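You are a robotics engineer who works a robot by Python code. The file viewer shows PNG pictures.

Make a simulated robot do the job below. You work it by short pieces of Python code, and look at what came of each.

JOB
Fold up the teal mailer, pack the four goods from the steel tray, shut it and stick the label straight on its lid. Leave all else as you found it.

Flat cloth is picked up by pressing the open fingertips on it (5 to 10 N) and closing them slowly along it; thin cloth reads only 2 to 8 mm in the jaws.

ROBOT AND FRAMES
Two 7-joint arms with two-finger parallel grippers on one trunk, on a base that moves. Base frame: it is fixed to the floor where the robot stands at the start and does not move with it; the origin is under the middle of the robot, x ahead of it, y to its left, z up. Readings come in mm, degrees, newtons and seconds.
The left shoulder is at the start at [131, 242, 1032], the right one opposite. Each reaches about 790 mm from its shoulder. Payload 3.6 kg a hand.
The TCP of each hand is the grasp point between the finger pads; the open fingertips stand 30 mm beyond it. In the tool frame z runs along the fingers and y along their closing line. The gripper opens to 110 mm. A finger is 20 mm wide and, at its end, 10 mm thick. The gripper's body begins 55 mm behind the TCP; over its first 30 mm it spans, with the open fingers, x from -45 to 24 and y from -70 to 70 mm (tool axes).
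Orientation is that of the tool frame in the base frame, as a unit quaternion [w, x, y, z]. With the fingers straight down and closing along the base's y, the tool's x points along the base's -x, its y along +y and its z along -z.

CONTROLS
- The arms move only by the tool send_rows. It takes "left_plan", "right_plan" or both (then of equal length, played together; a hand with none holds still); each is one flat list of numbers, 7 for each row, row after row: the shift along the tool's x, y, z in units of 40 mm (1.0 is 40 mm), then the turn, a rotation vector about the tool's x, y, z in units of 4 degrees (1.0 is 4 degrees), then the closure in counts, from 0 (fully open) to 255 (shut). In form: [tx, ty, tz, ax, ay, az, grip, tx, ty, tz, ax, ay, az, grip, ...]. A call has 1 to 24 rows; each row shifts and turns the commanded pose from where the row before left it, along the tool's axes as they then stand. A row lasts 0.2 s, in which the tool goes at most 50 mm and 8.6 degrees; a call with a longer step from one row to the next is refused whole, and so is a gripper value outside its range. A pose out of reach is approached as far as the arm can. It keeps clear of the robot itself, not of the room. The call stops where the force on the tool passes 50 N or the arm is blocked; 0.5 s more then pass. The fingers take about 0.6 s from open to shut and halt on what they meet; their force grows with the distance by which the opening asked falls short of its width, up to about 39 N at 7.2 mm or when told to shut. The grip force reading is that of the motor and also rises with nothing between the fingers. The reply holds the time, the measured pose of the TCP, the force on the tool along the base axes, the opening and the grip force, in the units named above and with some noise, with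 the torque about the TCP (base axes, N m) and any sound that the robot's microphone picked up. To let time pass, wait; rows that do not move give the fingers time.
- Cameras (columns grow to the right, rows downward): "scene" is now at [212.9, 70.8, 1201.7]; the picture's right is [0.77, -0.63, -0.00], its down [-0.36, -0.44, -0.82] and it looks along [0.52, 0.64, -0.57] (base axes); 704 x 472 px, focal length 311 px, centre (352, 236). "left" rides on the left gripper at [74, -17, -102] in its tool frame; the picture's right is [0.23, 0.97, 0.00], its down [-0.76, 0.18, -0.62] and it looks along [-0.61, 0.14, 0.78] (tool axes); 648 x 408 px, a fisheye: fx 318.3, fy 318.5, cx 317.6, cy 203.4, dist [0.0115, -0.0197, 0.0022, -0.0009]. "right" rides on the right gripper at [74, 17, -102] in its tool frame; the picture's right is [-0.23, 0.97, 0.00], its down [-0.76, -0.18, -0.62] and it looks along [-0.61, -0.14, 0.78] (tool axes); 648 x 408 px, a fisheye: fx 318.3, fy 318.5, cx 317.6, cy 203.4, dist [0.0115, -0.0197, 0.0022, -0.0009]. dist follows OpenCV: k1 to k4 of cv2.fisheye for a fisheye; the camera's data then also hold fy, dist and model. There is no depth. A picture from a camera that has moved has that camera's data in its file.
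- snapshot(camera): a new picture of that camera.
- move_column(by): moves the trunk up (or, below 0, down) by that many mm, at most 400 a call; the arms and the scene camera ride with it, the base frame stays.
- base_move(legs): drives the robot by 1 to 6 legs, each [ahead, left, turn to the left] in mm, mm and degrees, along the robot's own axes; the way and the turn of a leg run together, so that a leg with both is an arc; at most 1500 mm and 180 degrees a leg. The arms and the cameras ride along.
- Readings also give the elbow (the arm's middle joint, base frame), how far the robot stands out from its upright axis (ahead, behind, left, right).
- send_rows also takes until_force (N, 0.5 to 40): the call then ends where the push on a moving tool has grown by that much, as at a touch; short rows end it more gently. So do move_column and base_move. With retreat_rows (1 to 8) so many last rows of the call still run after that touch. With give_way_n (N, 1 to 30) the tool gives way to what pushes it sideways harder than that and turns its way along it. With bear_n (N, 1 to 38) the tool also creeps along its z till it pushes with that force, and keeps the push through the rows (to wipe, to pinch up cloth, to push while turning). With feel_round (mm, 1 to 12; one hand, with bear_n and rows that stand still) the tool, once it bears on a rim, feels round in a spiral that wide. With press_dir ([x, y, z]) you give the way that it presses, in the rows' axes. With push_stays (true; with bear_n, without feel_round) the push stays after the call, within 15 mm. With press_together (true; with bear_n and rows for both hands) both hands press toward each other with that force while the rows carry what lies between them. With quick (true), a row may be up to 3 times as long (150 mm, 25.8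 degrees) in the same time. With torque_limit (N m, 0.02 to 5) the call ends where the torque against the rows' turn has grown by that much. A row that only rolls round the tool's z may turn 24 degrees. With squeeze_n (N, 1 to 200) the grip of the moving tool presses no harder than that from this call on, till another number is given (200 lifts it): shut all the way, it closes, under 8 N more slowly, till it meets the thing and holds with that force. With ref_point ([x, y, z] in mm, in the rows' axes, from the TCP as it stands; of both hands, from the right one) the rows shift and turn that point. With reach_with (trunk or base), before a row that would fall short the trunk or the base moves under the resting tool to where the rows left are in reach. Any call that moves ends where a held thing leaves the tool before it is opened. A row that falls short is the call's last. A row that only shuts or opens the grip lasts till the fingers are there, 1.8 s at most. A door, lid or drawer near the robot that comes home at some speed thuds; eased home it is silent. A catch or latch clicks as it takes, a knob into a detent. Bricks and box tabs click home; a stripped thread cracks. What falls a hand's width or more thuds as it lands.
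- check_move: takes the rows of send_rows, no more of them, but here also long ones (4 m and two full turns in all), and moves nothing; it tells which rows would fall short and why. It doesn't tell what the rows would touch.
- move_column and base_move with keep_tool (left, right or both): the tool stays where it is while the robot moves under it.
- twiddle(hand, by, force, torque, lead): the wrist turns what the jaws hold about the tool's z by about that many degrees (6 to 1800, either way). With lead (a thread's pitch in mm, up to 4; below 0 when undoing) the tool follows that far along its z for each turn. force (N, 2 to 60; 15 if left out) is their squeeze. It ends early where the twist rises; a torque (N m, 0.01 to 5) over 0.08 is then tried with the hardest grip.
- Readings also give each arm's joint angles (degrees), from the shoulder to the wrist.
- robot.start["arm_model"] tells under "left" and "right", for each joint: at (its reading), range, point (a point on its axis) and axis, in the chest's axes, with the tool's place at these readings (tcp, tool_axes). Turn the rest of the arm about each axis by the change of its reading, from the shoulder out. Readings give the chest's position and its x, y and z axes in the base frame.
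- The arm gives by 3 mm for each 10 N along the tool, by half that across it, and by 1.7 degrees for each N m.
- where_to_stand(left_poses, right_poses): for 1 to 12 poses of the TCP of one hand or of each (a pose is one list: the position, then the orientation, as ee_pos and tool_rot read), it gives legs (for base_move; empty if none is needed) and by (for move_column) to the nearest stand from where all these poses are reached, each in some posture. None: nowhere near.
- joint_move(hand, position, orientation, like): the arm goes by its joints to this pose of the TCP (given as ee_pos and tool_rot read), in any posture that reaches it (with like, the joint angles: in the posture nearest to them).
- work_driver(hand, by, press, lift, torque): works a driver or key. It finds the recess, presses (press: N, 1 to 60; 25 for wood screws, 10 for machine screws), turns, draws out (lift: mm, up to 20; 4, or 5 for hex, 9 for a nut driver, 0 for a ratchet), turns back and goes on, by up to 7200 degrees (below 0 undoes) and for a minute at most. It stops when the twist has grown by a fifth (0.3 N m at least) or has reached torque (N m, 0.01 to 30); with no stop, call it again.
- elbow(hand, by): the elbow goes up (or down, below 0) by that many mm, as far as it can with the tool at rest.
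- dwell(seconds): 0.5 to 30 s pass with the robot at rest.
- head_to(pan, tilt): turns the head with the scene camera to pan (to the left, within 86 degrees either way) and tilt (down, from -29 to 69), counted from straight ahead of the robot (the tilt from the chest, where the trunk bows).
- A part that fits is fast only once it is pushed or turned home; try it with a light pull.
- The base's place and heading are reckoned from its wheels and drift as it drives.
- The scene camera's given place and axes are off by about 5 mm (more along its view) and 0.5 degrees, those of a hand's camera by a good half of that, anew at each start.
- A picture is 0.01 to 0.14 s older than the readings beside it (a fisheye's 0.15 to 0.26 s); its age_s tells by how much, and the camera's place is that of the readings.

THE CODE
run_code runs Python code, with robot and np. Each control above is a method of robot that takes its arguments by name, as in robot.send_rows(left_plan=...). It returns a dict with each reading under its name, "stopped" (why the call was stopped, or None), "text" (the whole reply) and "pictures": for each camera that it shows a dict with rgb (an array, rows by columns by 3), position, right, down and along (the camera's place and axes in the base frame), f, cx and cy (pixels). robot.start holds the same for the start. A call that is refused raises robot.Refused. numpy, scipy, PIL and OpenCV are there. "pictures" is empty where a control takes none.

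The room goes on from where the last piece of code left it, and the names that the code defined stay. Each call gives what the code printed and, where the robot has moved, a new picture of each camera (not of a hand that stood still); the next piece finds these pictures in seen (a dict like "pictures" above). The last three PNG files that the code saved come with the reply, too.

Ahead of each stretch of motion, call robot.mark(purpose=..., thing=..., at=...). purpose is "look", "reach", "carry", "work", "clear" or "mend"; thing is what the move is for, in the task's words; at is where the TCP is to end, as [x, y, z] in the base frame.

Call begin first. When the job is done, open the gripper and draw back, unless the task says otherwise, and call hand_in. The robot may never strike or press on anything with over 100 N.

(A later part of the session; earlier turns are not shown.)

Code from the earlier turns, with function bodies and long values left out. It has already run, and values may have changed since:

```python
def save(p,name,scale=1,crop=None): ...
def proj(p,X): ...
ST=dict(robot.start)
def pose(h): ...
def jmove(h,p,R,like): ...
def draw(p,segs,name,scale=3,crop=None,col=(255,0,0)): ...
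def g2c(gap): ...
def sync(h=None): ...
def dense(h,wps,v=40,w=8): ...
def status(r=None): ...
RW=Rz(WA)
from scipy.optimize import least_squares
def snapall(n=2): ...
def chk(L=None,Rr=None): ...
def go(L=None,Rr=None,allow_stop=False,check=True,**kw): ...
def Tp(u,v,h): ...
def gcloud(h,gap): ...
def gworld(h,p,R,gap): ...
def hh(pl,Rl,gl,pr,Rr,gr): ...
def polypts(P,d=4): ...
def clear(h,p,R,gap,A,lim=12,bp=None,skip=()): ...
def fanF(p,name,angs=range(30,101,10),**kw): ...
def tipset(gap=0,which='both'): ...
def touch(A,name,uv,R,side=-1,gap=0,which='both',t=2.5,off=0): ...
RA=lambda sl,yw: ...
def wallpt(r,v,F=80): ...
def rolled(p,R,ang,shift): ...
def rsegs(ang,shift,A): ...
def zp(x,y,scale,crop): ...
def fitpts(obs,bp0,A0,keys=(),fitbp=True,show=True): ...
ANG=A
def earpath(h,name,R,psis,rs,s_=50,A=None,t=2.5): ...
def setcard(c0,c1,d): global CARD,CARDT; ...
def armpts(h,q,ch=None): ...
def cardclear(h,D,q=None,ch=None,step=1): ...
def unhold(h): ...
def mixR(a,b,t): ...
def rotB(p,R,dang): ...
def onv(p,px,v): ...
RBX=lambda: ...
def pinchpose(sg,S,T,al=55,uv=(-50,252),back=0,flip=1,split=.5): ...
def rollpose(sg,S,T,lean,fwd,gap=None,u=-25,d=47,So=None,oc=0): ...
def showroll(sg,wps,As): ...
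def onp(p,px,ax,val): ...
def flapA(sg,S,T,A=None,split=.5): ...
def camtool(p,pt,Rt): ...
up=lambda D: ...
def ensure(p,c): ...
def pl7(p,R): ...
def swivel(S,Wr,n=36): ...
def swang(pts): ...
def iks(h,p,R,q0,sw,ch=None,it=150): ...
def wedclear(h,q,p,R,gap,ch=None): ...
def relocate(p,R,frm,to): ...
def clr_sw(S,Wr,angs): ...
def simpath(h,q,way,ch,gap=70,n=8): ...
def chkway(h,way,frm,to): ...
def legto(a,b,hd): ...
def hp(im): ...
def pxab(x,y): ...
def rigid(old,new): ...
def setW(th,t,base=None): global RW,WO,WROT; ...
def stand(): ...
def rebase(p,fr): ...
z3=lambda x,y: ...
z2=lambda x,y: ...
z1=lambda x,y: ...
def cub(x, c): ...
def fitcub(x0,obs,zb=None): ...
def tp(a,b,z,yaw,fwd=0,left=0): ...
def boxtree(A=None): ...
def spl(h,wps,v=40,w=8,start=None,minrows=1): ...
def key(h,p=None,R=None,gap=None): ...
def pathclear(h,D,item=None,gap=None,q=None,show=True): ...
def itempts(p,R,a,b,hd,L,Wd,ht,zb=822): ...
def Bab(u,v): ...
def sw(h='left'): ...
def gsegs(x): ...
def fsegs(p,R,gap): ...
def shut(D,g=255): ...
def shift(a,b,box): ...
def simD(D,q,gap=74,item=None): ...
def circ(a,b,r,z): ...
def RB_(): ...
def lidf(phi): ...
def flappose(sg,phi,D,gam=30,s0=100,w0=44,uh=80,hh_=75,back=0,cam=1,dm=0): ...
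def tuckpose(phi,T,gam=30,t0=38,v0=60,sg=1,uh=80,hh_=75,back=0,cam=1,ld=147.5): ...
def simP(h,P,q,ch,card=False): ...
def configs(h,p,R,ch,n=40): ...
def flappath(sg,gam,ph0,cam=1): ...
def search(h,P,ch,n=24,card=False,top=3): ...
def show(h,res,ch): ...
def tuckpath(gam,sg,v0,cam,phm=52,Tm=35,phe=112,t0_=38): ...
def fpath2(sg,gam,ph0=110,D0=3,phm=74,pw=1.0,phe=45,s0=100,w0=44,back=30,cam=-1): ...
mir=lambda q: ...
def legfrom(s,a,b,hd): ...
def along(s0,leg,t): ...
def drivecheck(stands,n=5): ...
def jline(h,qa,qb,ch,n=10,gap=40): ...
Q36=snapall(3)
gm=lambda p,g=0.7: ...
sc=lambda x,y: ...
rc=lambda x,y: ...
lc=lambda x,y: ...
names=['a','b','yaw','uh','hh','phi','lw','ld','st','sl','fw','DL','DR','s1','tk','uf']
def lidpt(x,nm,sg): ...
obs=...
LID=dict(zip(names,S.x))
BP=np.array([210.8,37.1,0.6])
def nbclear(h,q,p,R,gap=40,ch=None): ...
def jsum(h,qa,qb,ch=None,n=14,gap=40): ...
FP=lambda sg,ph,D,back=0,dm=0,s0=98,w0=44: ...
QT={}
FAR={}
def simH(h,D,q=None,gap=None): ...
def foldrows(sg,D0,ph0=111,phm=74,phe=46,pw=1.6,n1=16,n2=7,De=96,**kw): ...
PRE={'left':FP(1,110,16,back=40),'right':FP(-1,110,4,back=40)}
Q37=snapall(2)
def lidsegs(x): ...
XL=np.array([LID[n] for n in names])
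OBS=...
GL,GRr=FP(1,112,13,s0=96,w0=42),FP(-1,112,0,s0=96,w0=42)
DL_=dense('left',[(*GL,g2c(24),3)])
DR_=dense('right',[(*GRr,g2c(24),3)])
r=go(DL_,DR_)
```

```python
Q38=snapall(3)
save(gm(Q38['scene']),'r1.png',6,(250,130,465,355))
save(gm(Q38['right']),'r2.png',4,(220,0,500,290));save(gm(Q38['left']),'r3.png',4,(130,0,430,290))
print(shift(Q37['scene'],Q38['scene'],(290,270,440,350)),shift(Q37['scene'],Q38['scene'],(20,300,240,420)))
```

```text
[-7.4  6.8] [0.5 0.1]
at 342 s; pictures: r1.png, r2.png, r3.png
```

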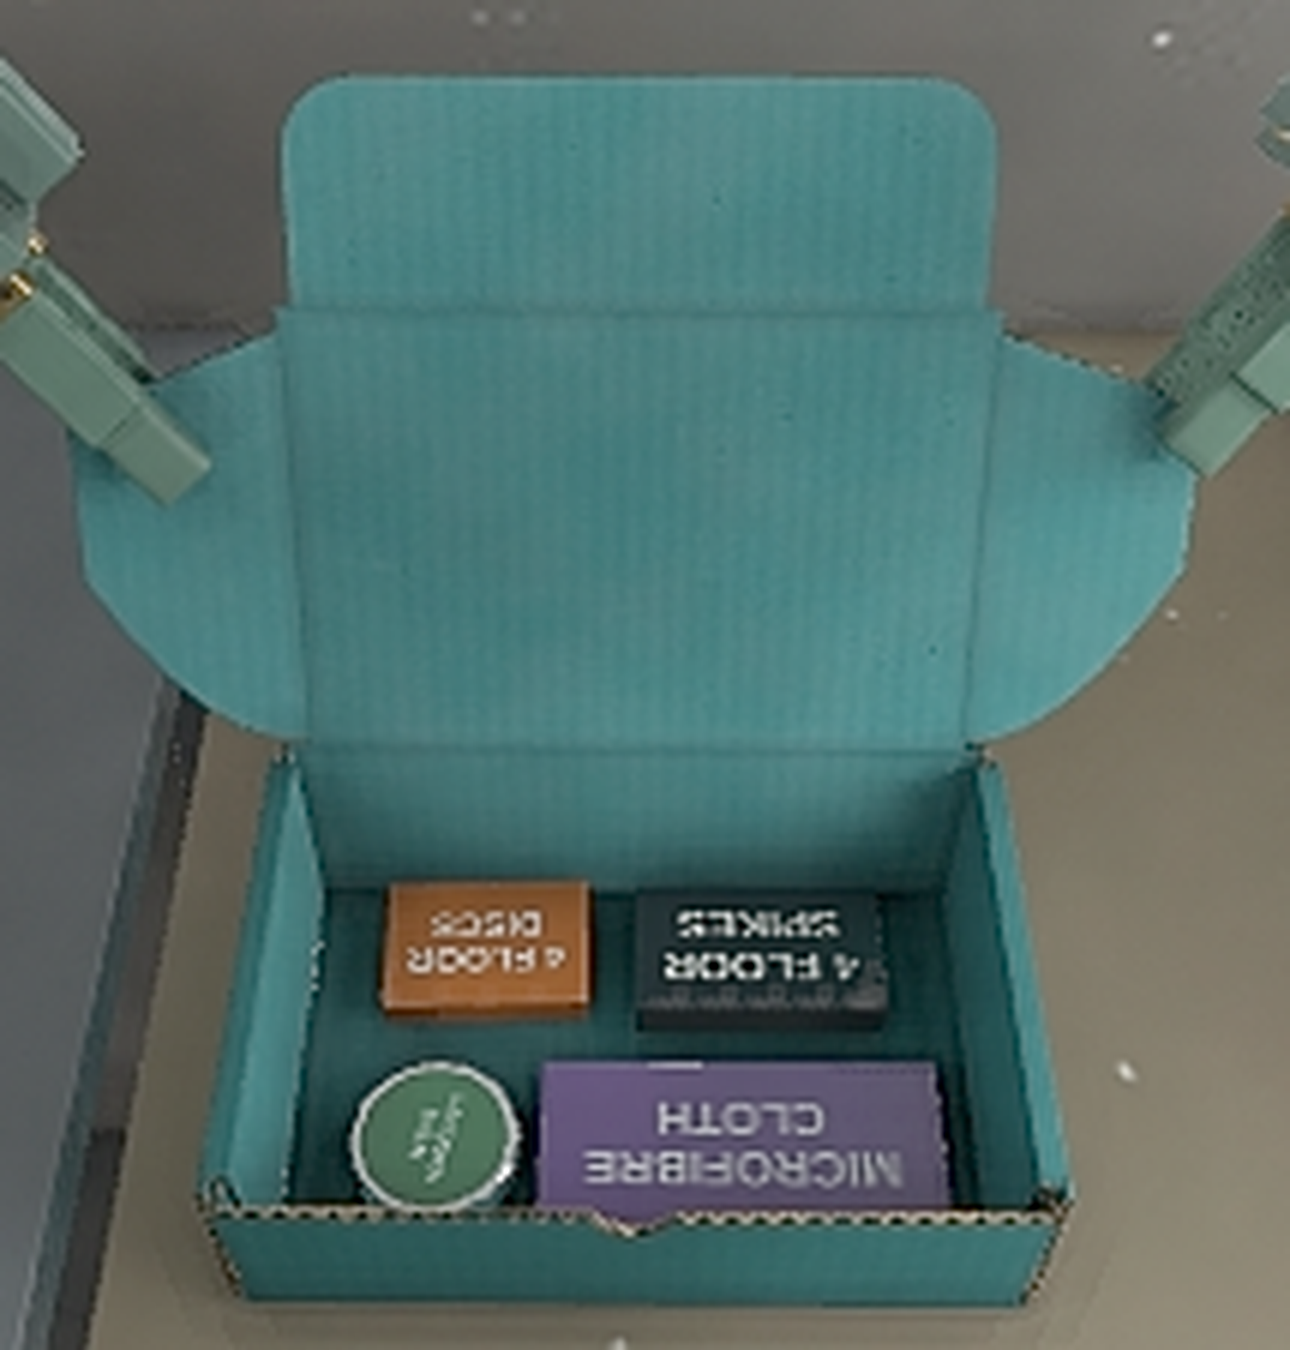

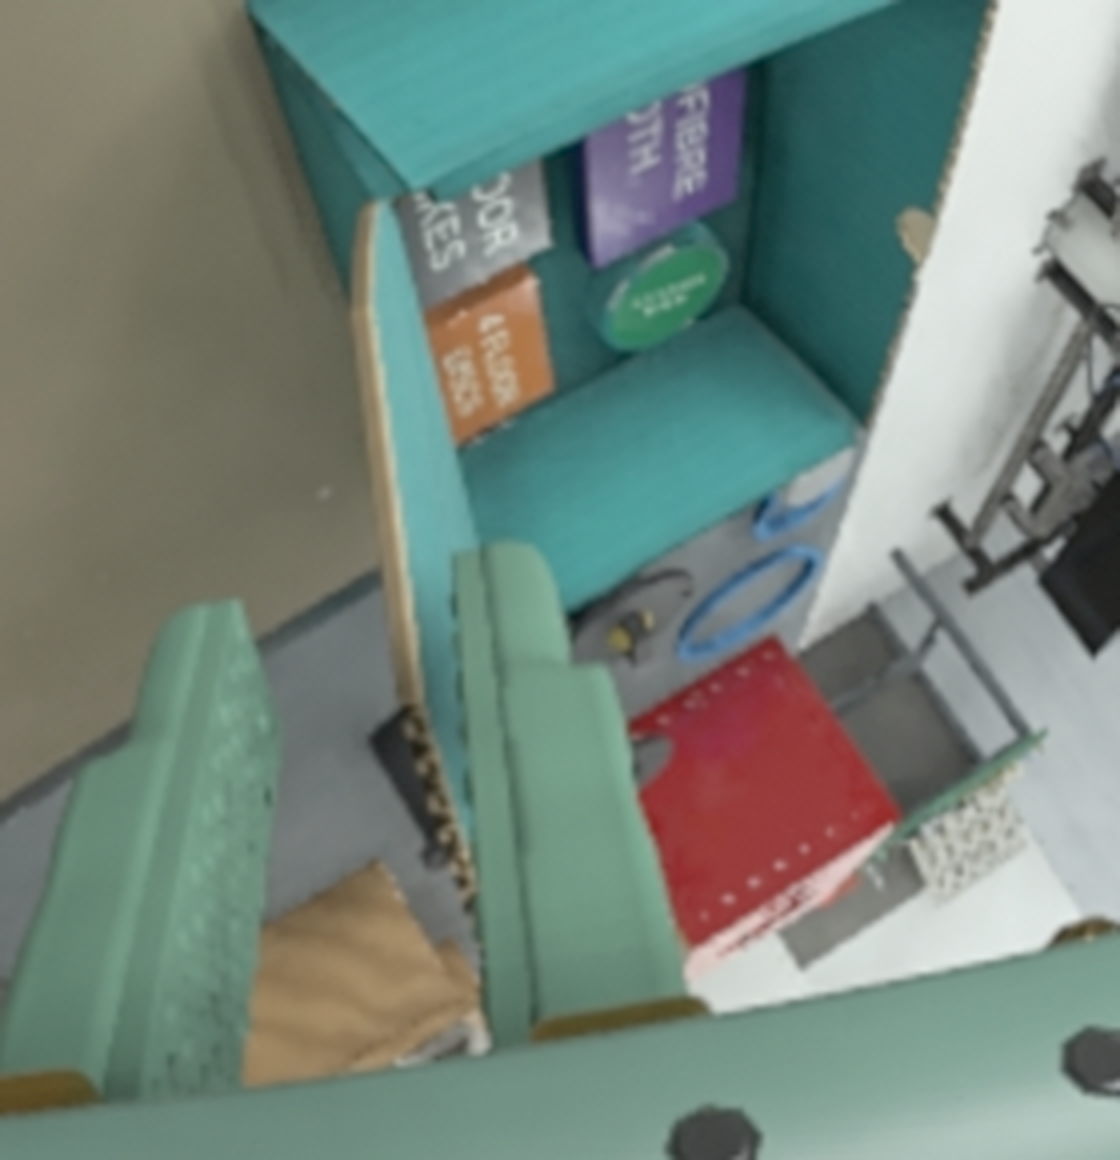

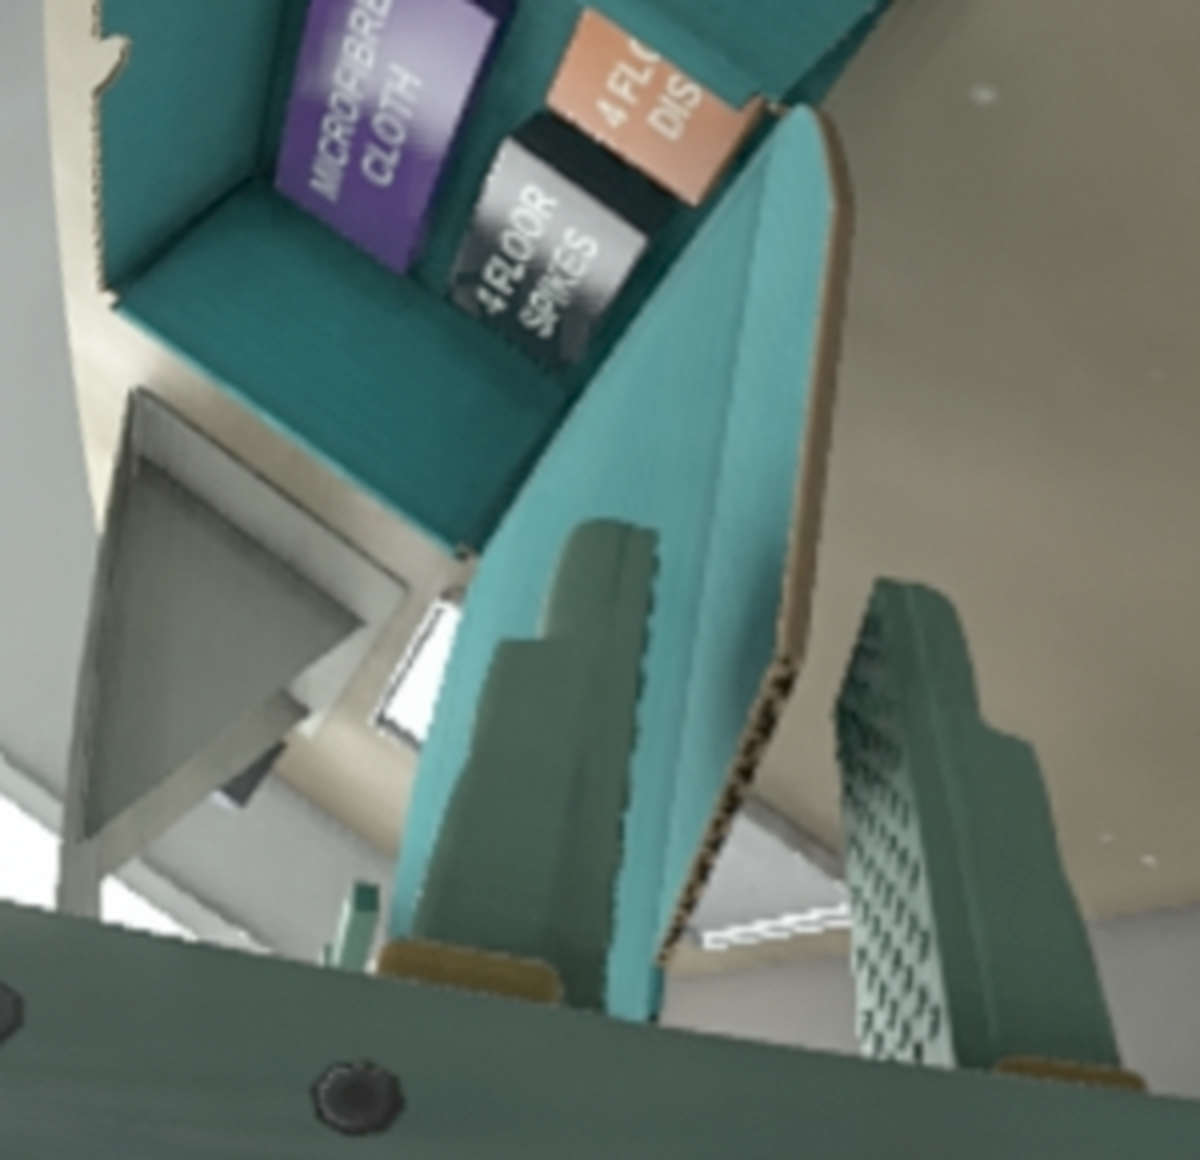

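```python
def fitlid(obs,x0,free,show=True):
    idx=[names.index(n) for n in free]
    def mk(y): x=x0.copy();x[idx]=y;return x
    f=lambda y:np.r_[np.concatenate([(proj(p,lidpt(mk(y),nm,sg))[0]-q)*w for nm,sg,(p,q,w) in obs]),(y-x0[idx])/30]
    S=least_squares(f,x0[idx]);
    if show:print(dict(zip(free,S.x.round(1).tolist())),np.abs(S.fun).max().round(1))
    return mk(S.x)
fr=['a','b','yaw','phi','DL','DR']
o_old=[o for o in obs if o[2][0] is Q36['scene']];xa=fitlid(o_old,XL,fr)
sc2=lambda x,y:(Q38['scene'],zp(x,y,6,(250,130)),1.)
o_new=[('hinge',1,sc2(310,750)),('hinge',-1,sc2(963,750)),('tc',1,sc2(278,312)),('tc',-1,sc2(1001,313)),('ft',1,sc2(279,339)),('ft',-1,sc2(1001,338)),('ol',1,sc2(86,581)),('ol',-1,sc2(1184,571)),('tip',0,sc2(639,77)),
 ('fwt',1,sc2(201,1212)),('fwt',-1,sc2(1067,1216)),('fwb',1,sc2(243,1301)),('fwb',-1,sc2(1026,1305))]
xb_=fitlid(o_new,XL,fr);d=xb_-xa;print(d[[0,1,2,5,11,12]].round(1))
XL2=XL+d;BPo=BP.copy()
O2={'left':[('ol',1,zp(833,195,4,(130,0))),('ot',1,zp(780,650,4,(130,0))),('ft',1,zp(657,965,4,(130,0)))],'right':[('ol',-1,zp(371,305,4,(220,0))),('ot',-1,zp(416,700,4,(220,0)))]}
for h in O2:
    f=lambda d:np.r_[np.concatenate([proj(Q38[h],lidpt(XL2,n,sg)+RW@d)[0]-q for n,sg,q in O2[h]]),d/5]
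    S=least_squares(f,np.zeros(3));print(h,S.x.round(1),S.fun[:-3].round(1))
```

```text
{'a': 211.5, 'b': 36.4, 'yaw': 0.3, 'phi': 113.4, 'DL': 11.8, 'DR': -0.8} 1.6
{'a': 196.4, 'b': 48.9, 'yaw': -0.7, 'phi': 115.1, 'DL': 9.6, 'DR': -0.6} 1.5
[-15.2  12.5  -1.    1.7  -2.2   0.2]
left [-0.7 -0.2 -0.4] [ 0.6  0.6  2.3  0.3 -4.3 -1.1]
right [ 3.5 -2.2  3. ] [ 0.3  0.2 -0.2 -0.2]
at 342 s; pictures: none, as the robot has not moved
```

```python
BP=BPo+d[:3];BT,BN=boxtree();print(BP)
GL,GRr=FP(1,112,13,s0=96,w0=42),FP(-1,112,1,s0=96,w0=42)
sync();DL_=dense('left',[(*GL,g2c(24),3)]);DR_=dense('right',[(*GRr,g2c(24),3)])
ql=simH('left',DL_);qr=simH('right',DR_)
simH('left',foldrows(1,13,112,s0=96,w0=42)[0],ql,gap=3);simH('right',foldrows(-1,1,112,s0=96,w0=42)[0],qr,gap=3)
robot.mark(purpose='mend',thing="mailer's dust flaps",at=[float(a) for a in GRr[0]])
r=go(DL_,DR_)
Q39=snapall(1);print(shift(Q38['scene'],Q39['scene'],(285,275,435,355)))
```

```text
[195.6  49.6  -0.4]
left box 6 card 504 nb 144 [  75   29  -62   59  138 -108  -10] sw 114 mg 26 dq 1 e 0 n 3
right box 5 card 47 nb 452 [  73   19  -43   40  137 -131  -16] sw -133 mg 26 dq 14 e 0 n 3
left box 0 card 410 nb 116 [  52   29 -106  120    5 -130  152] sw 110 mg 14 dq 11 e 0 n 23
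right box 0 card 32 nb 336 [  36   32  -89  121  -14 -113  132] sw -126 mg 12 dq 13 e 0 n 23
t=342.6 stopped: None | left joints allow a turn about the tool's z of: [190.0, -200.0] ; right joints allow a turn about the tool's z of: [200.0, -170.0] ; stops so far: 1
  left W [ 308.5  217.7 1013.9] F [-0.8  0.2 -0.1] gap 24.4 gf 0.1 err [-0.8  0.  -1.1] 0.4 q [  75   29  -62   59  138 -108  -10]
  right W [ 317.8 -123.5 1009.5] F [ 0.2  0.5 -0.4] gap 24.2 gf 0.1 err [-0.8 -1.8 -0.8] 0.1 q [  72   18  -39   40  134 -134  -14]
[-0.   0.1]
at 343 s; pictures: scene, right, left
```

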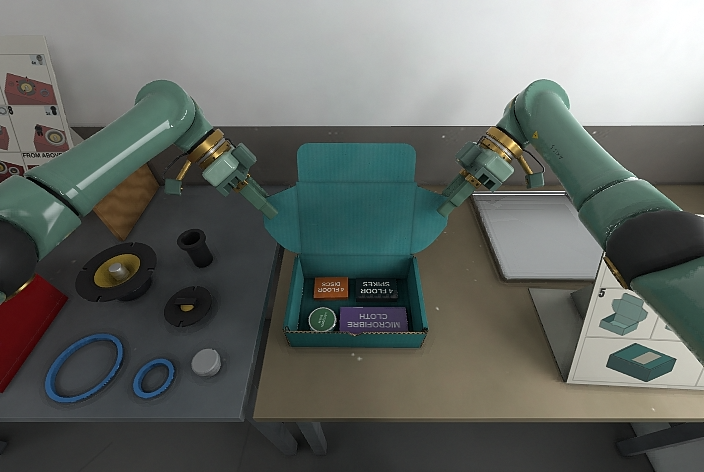

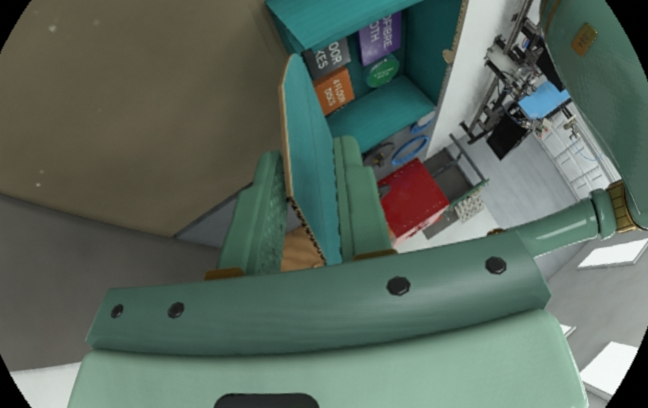

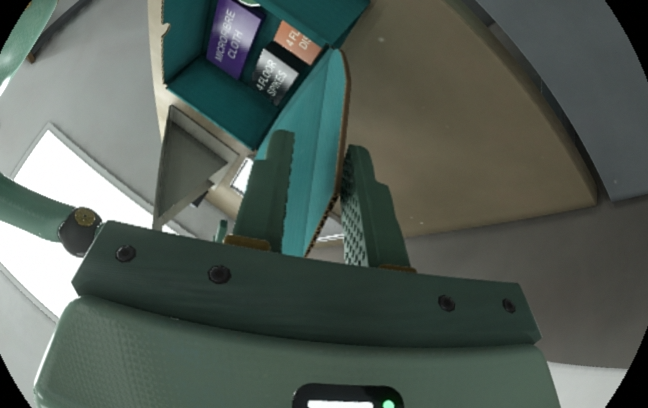

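```python
robot.mark(purpose='reach',thing="mailer's dust flaps",at=[float(a) for a in GRr[0]])
r=go([(*GL,255)],[(*GRr,255)],squeeze_n=200)
print([ (k_,ST[k_]) for k_ in ST if 'torque' in k_])
Q40=snapall(2);print(shift(Q38['scene'],Q40['scene'],(285,275,435,355)))
def ANGof(phi,DL,DR,T=0,B=86): return dict(ANG,B=B,L=180-phi-B,DL=DL,DR=DR,T=T)
save(gm(Q40['scene']),'r1.png',5,(220,120,500,360))
```

```text
t=343.5 stopped: None | left joints allow a turn about the tool's z of: [190.0, -200.0] ; right joints allow a turn about the tool's z of: [200.0, -170.0] ; stops so far: 1
  left W [ 309.3  219.2 1014.4] F [0.6 0.2 0.6] gap 2.2 gf 39.5 err [ 0.   1.5 -0.6] 0.3 q [  75   29  -62   60  137 -108  -10]
  right W [ 317.6 -123.4 1009.6] F [-0.6 -0.7 -0.2] gap 1.9 gf 38.2 err [-1.  -1.7 -0.7] 0.1 q [  72   18  -39   40  135 -134  -14]
[('left_wrist_torque', [0.13, -0.12, 0.01]), ('right_wrist_torque', [0.0, -0.01, 0.01])]
[-0.4  1.2]
at 344 s; pictures: scene, right, left, r1.png
```

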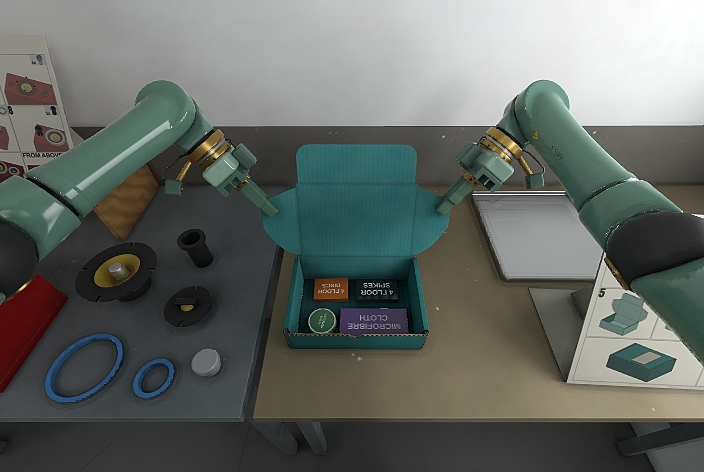

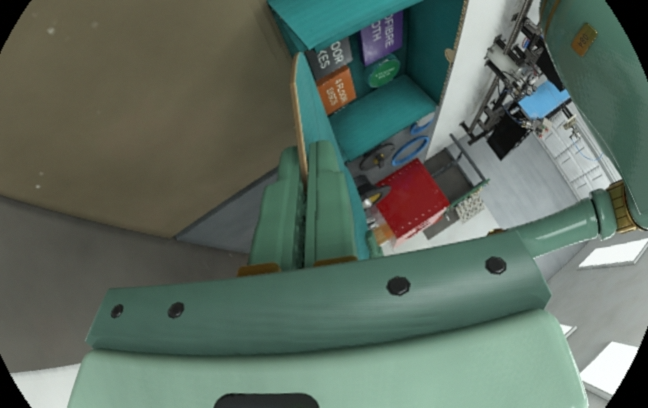

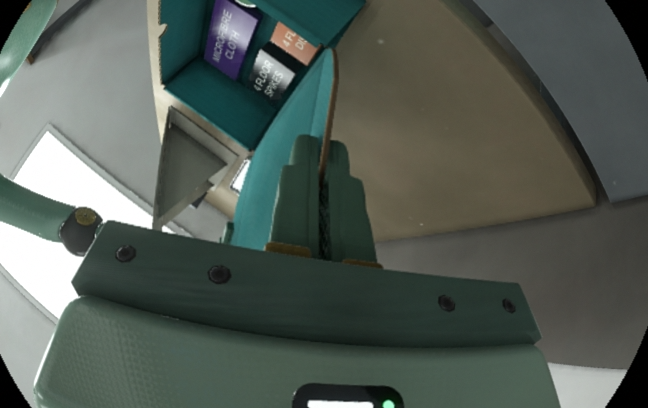

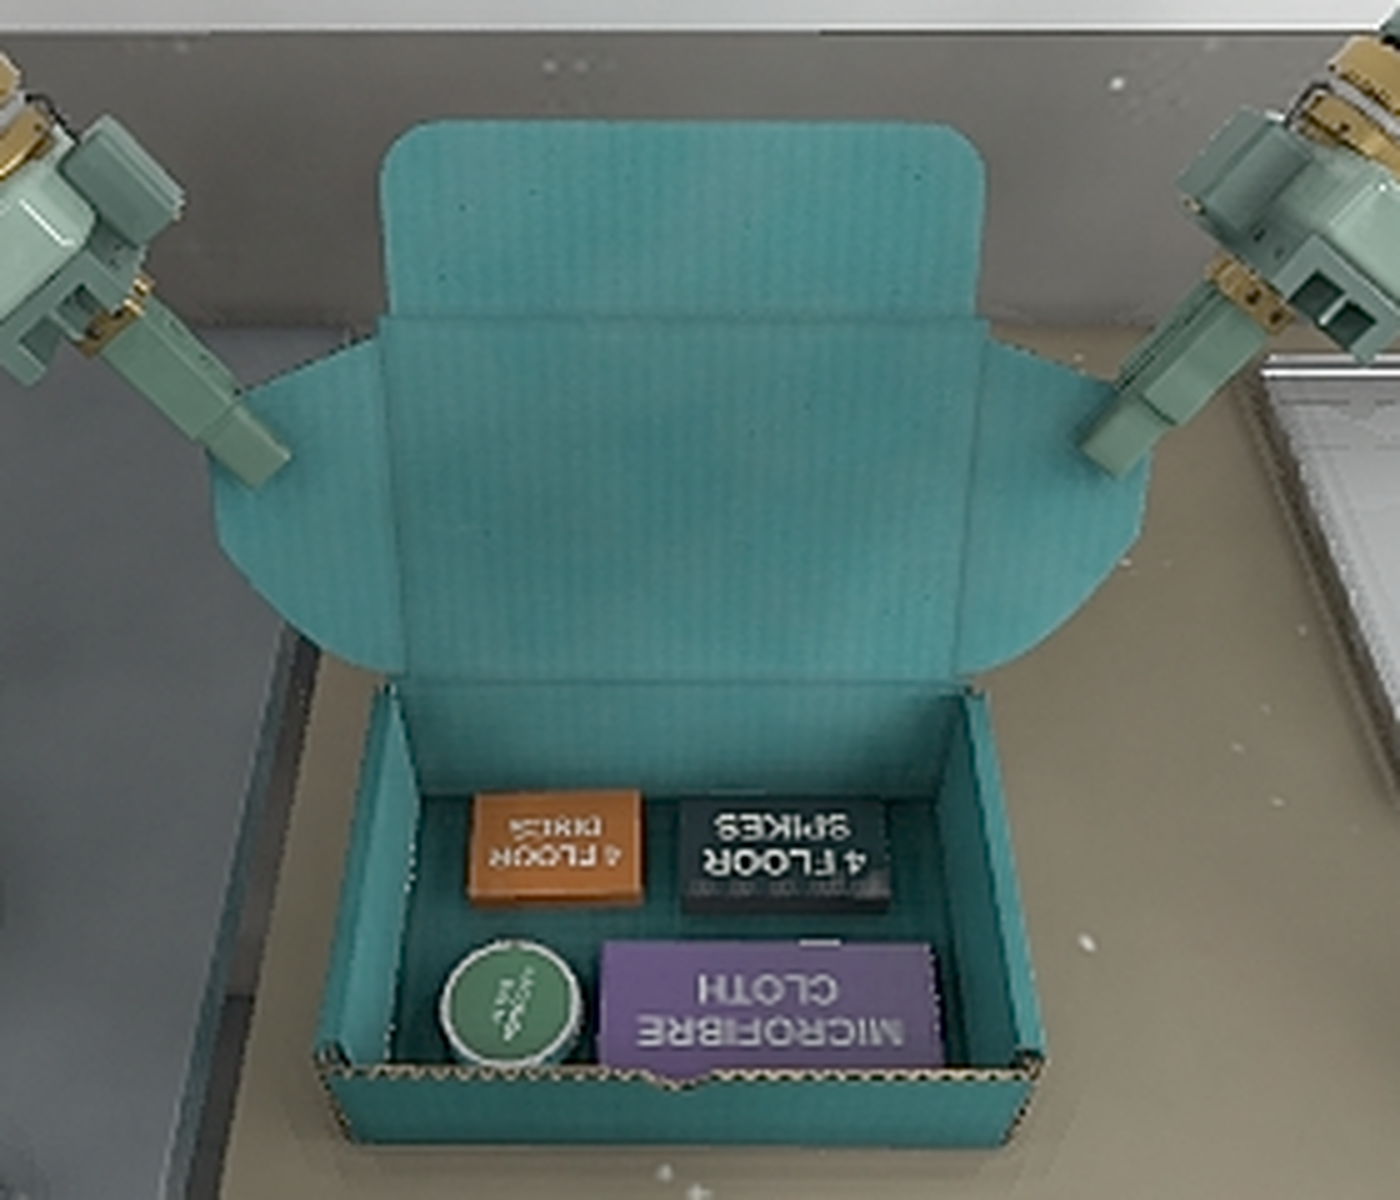

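```python
FL,KL=foldrows(1,13,112,s0=96,w0=42);FR,KR=foldrows(-1,1,112,s0=96,w0=42)
print(np.round(KR,0).tolist());print(chk(FL,FR))
robot.mark(purpose='work',thing="mailer's dust flaps and lid",at=[float(a) for a in FR[-1][0]])
r=go(FL[:8],FR[:8]);print(ST['left_wrist_torque'],ST['right_wrist_torque'],sw('right'),wedclear('right',np.array(ST['right_joint angles'],float),*pose('right'),3))
simH('right',FR[8:],gap=3);simH('left',FL[8:],gap=3)
```

```text
[[112.0, 7.0], [111.0, 13.0], [109.0, 19.0], [108.0, 25.0], [106.0, 31.0], [104.0, 37.0], [102.0, 43.0], [99.0, 48.0], [97.0, 54.0], [94.0, 60.0], [91.0, 66.0], [88.0, 72.0], [85.0, 78.0], [81.0, 84.0], [78.0, 90.0], [74.0, 96.0], [70.0, 96.0], [66.0, 96.0], [62.0, 96.0], [58.0, 96.0], [54.0, 96.0], [50.0, 96.0], [46.0, 96.0]]
True
t=345.6 stopped: None | left joints allow a turn about the tool's z of: [220.0, -120.0] ; right joints allow a turn about the tool's z of: [130.0, -210.0] ; stops so far: 1
  left W [ 247.6  194.  1024.4] F [ 0.1 -1.5 -1.4] gap 2.2 gf 39.2 err [-0.5 -0.4 -0.7] 0.5 q [ 74  46 -71 112  90 -80  52]
  right W [ 250.1 -103.5 1026.2] F [ 0.8  0.5 -0.2] gap 1.9 gf 38.8 err [ 0.2 -2.6  1.7] 0.3 q [  51   39  -40  110   94 -101   42]
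[-0.02, 0.04, -0.14] [-0.1, 0.08, 0.14] -126.45770173900867 (89, 122, 'body')
right box 28 card 103 nb 336 [  32   32  -85  121  -17 -109  128] sw -129 mg 12 dq 10 e 0 n 15
left box 28 card 410 nb 117 [  53   28 -107  120    6 -130  152] sw 109 mg 14 dq 11 e 0 n 15
at 346 s; pictures: scene, right, left
```

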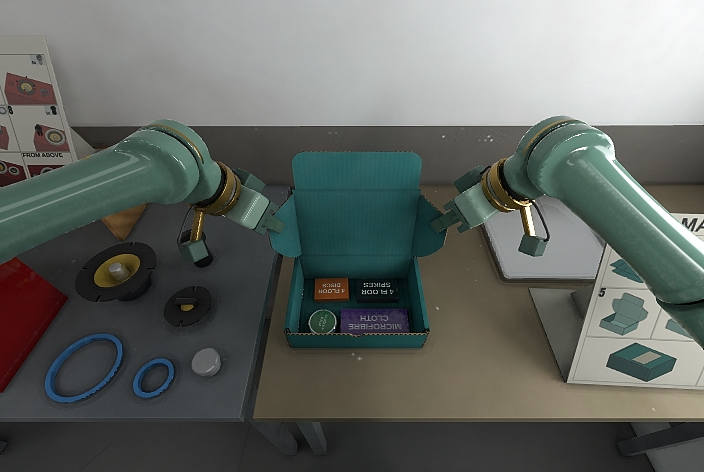

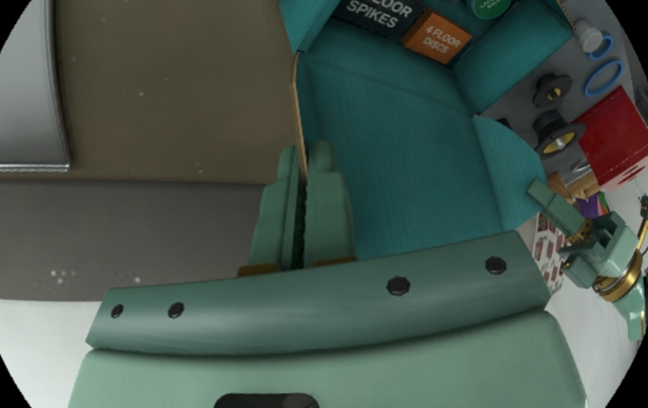

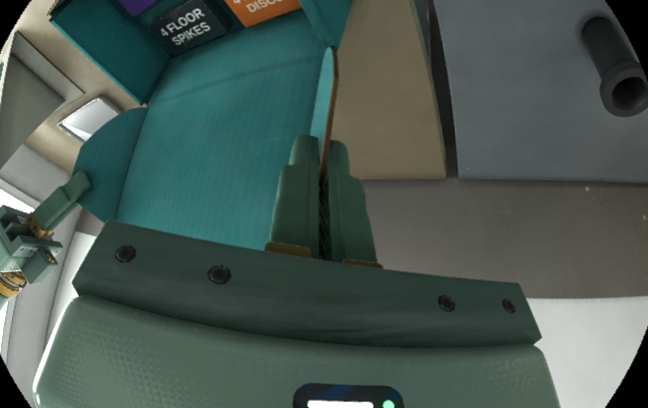

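```python
r=go(FL[8:17],FR[8:17]);print(ST['left_wrist_torque'],ST['right_wrist_torque'],sw('left'),sw('right'))
Q41=snapall(2)
save(gm(Q41['right']),'r2.png',3,(200,0,600,290));save(gm(Q41['left']),'r3.png',3,(50,0,450,290))
```

```text
t=348.0 stopped: None | left joints allow a turn about the tool's z of: [360.0, -110.0] ; right joints allow a turn about the tool's z of: [110.0, -360.0] ; stops so far: 1
  left W [178.8 153.3 989.8] F [-0.8 -4.3 -0.5] gap 2.2 gf 38.9 err [-0.4 -0.  -1.1] 0.6 q [  59   30  -86  130   43 -128  136]
  right W [177.9 -55.4 991.5] F [0.  5.2 0.2] gap 1.9 gf 38.9 err [ 0.1 -1.5  0.6] 0.5 q [  34   27  -62  132   26 -122  109]
[0.06, 0.04, -0.4] [-0.12, 0.25, 0.38] 112.3705845778748 -136.33955903309726
at 348 s; pictures: scene, right, left, r2.png, r3.png
```

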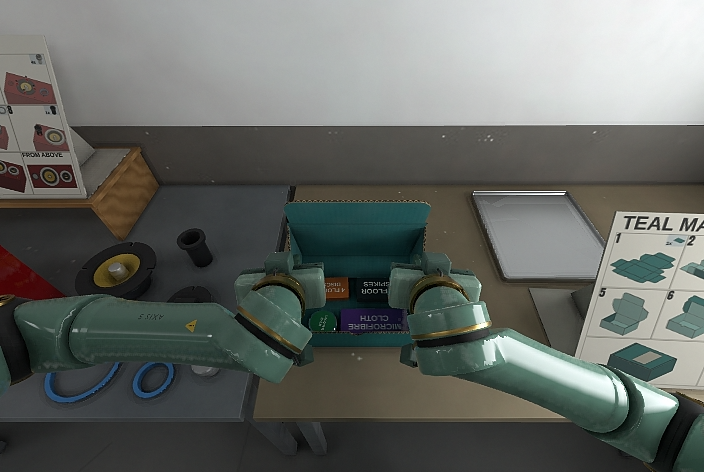

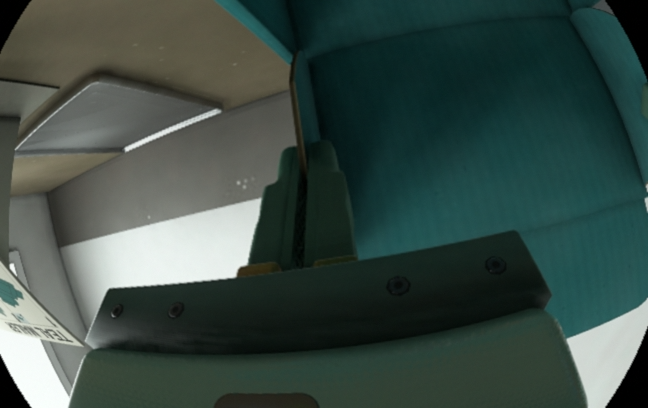

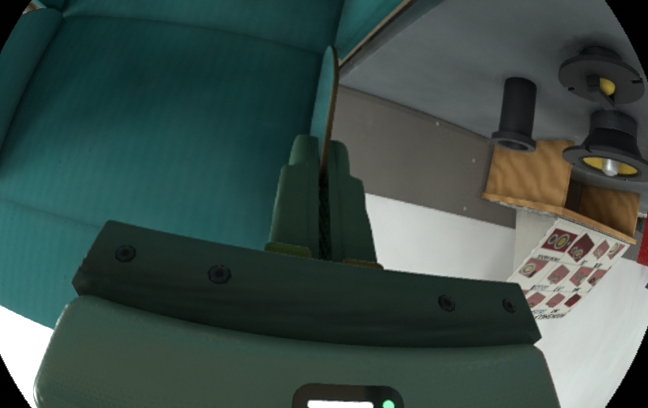

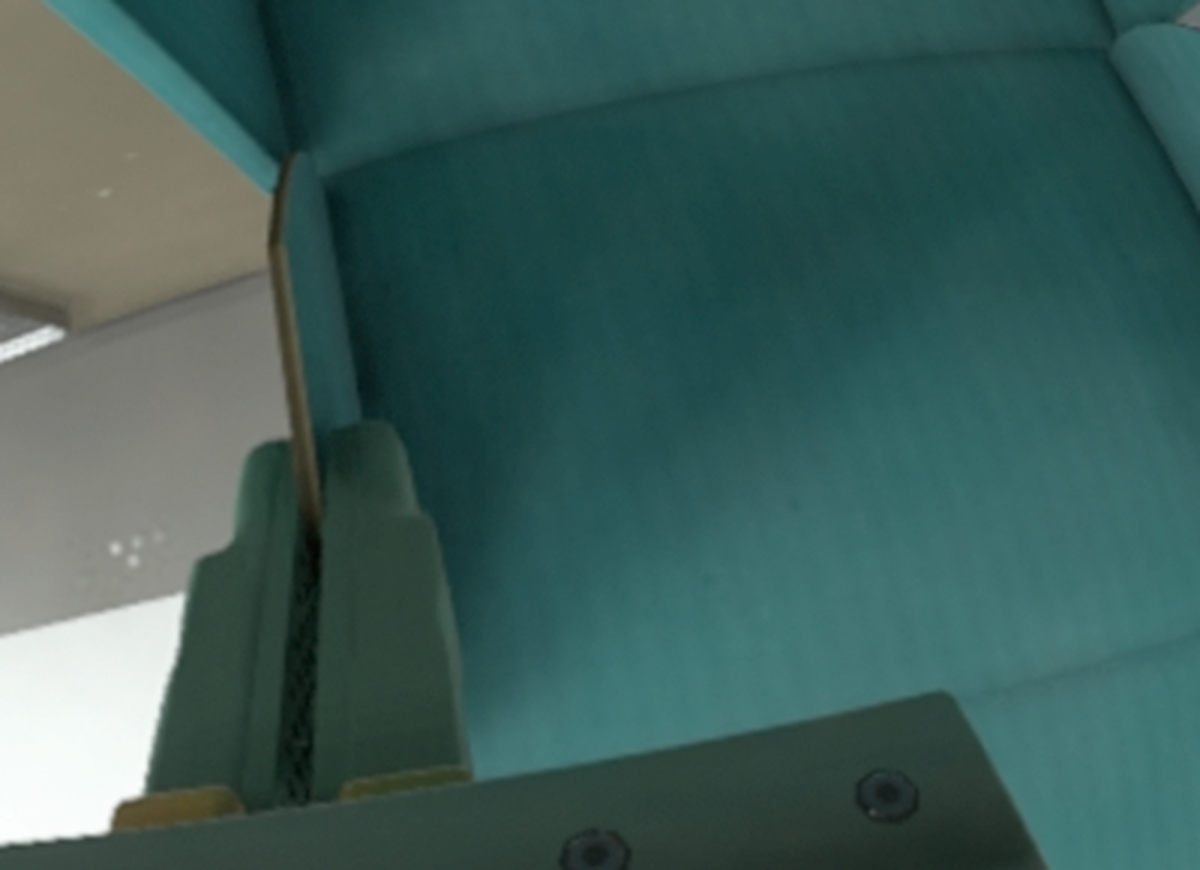

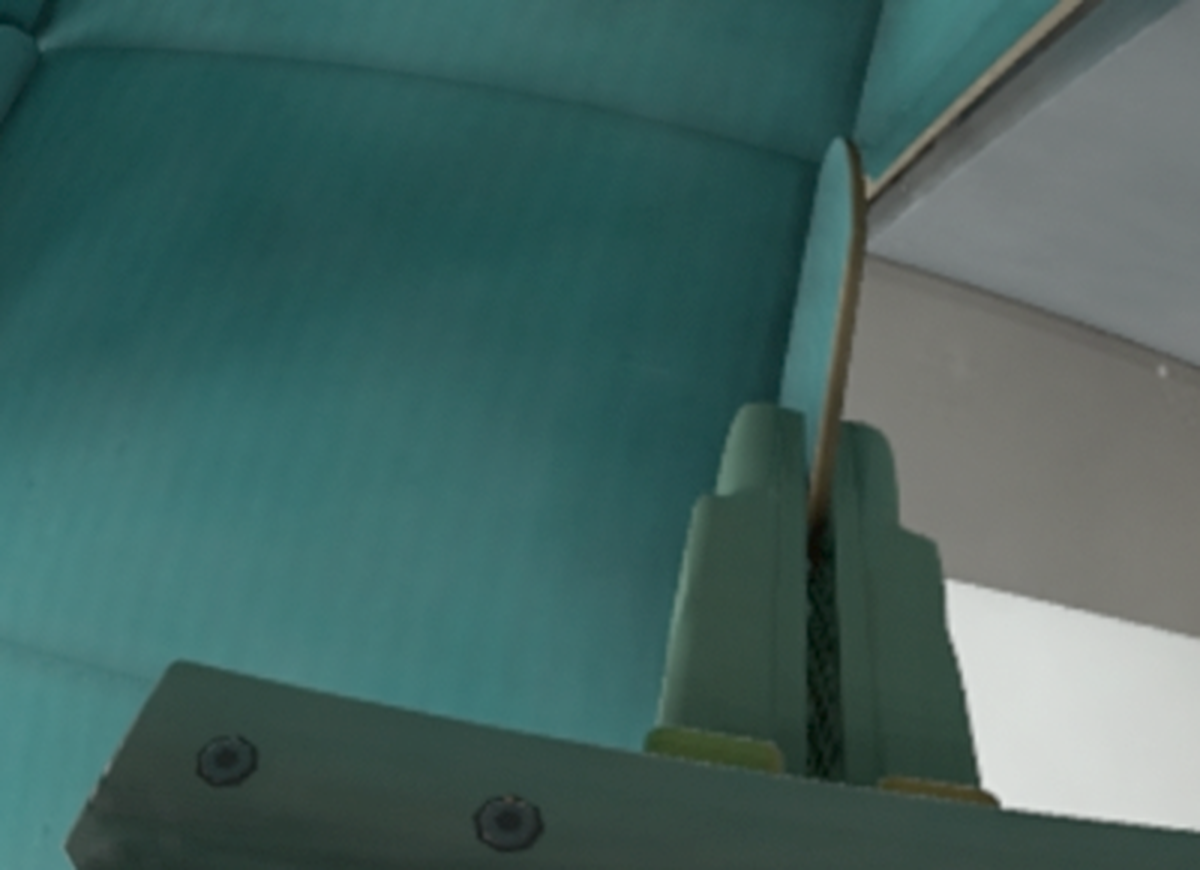

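```python
LW=109.3
PH=[66,62,58,54,50,46]
mk=lambda sg,L,D=96:[(*FP(sg,ph,D,s0=96,w0=42),255) for ph in L]
r=go(mk(1,PH[:3]),mk(-1,PH[:3]));print(ST['left_wrist_torque'],ST['right_wrist_torque'])
if max(np.abs(ST['left_force']).max(),np.abs(ST['right_force']).max())<7:
    r=go(mk(1,PH[3:]),mk(-1,PH[3:]));print(ST['left_wrist_torque'],ST['right_wrist_torque'],sw('left'),sw('right'))
Q42=snapall(2)
save(gm(Q42['right']),'r2.png',2.2);save(gm(Q42['left']),'r3.png',2.2);save(gm(Q42['scene']),'r1.png',5,(220,180,500,420))
```

```text
t=349.1 stopped: None | left joints allow a turn about the tool's z of: [360.0, -110.0] ; right joints allow a turn about the tool's z of: [110.0, -360.0] ; stops so far: 1
  left W [162.  153.8 968.5] F [-0.6 -3.7 -0.4] gap 2.2 gf 39.2 err [-0.2  1.  -0.1] 0.5 q [  55   30  -97  128   22 -128  142]
  right W [158.8 -53.  969.5] F [-0.8  4.9 -0.5] gap 1.9 gf 38.6 err [-2.   0.1  0.9] 0.4 q [  32   31  -74  130    2 -112  116]
[0.24, 0.29, -0.24] [-0.11, 0.09, 0.29]
t=350.3 stopped: None | left joints allow a turn about the tool's z of: [360.0, -100.0] ; right joints allow a turn about the tool's z of: [100.0, -360.0] ; stops so far: 1
  left W [150.1 152.4 944.1] F [-0.2 -3.1  0.9] gap 2.2 gf 38.8 err [-0.2 -0.5  0.8] 0.5 q [  52   29 -106  120    5 -129  151]
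  right W [147.9 -53.9 943.8] F [-0.1  2.7 -1.2] gap 1.9 gf 38.9 err [-1.  -0.8  0.5] 0.4 q [  32   32  -84  122  -18 -108  127]
[0.21, 0.15, -0.14] [-0.16, 0.15, 0.24] 110.32807421700444 -129.910648234645
at 350 s; pictures: scene, right, left, r2.png, r3.png, r1.png
```

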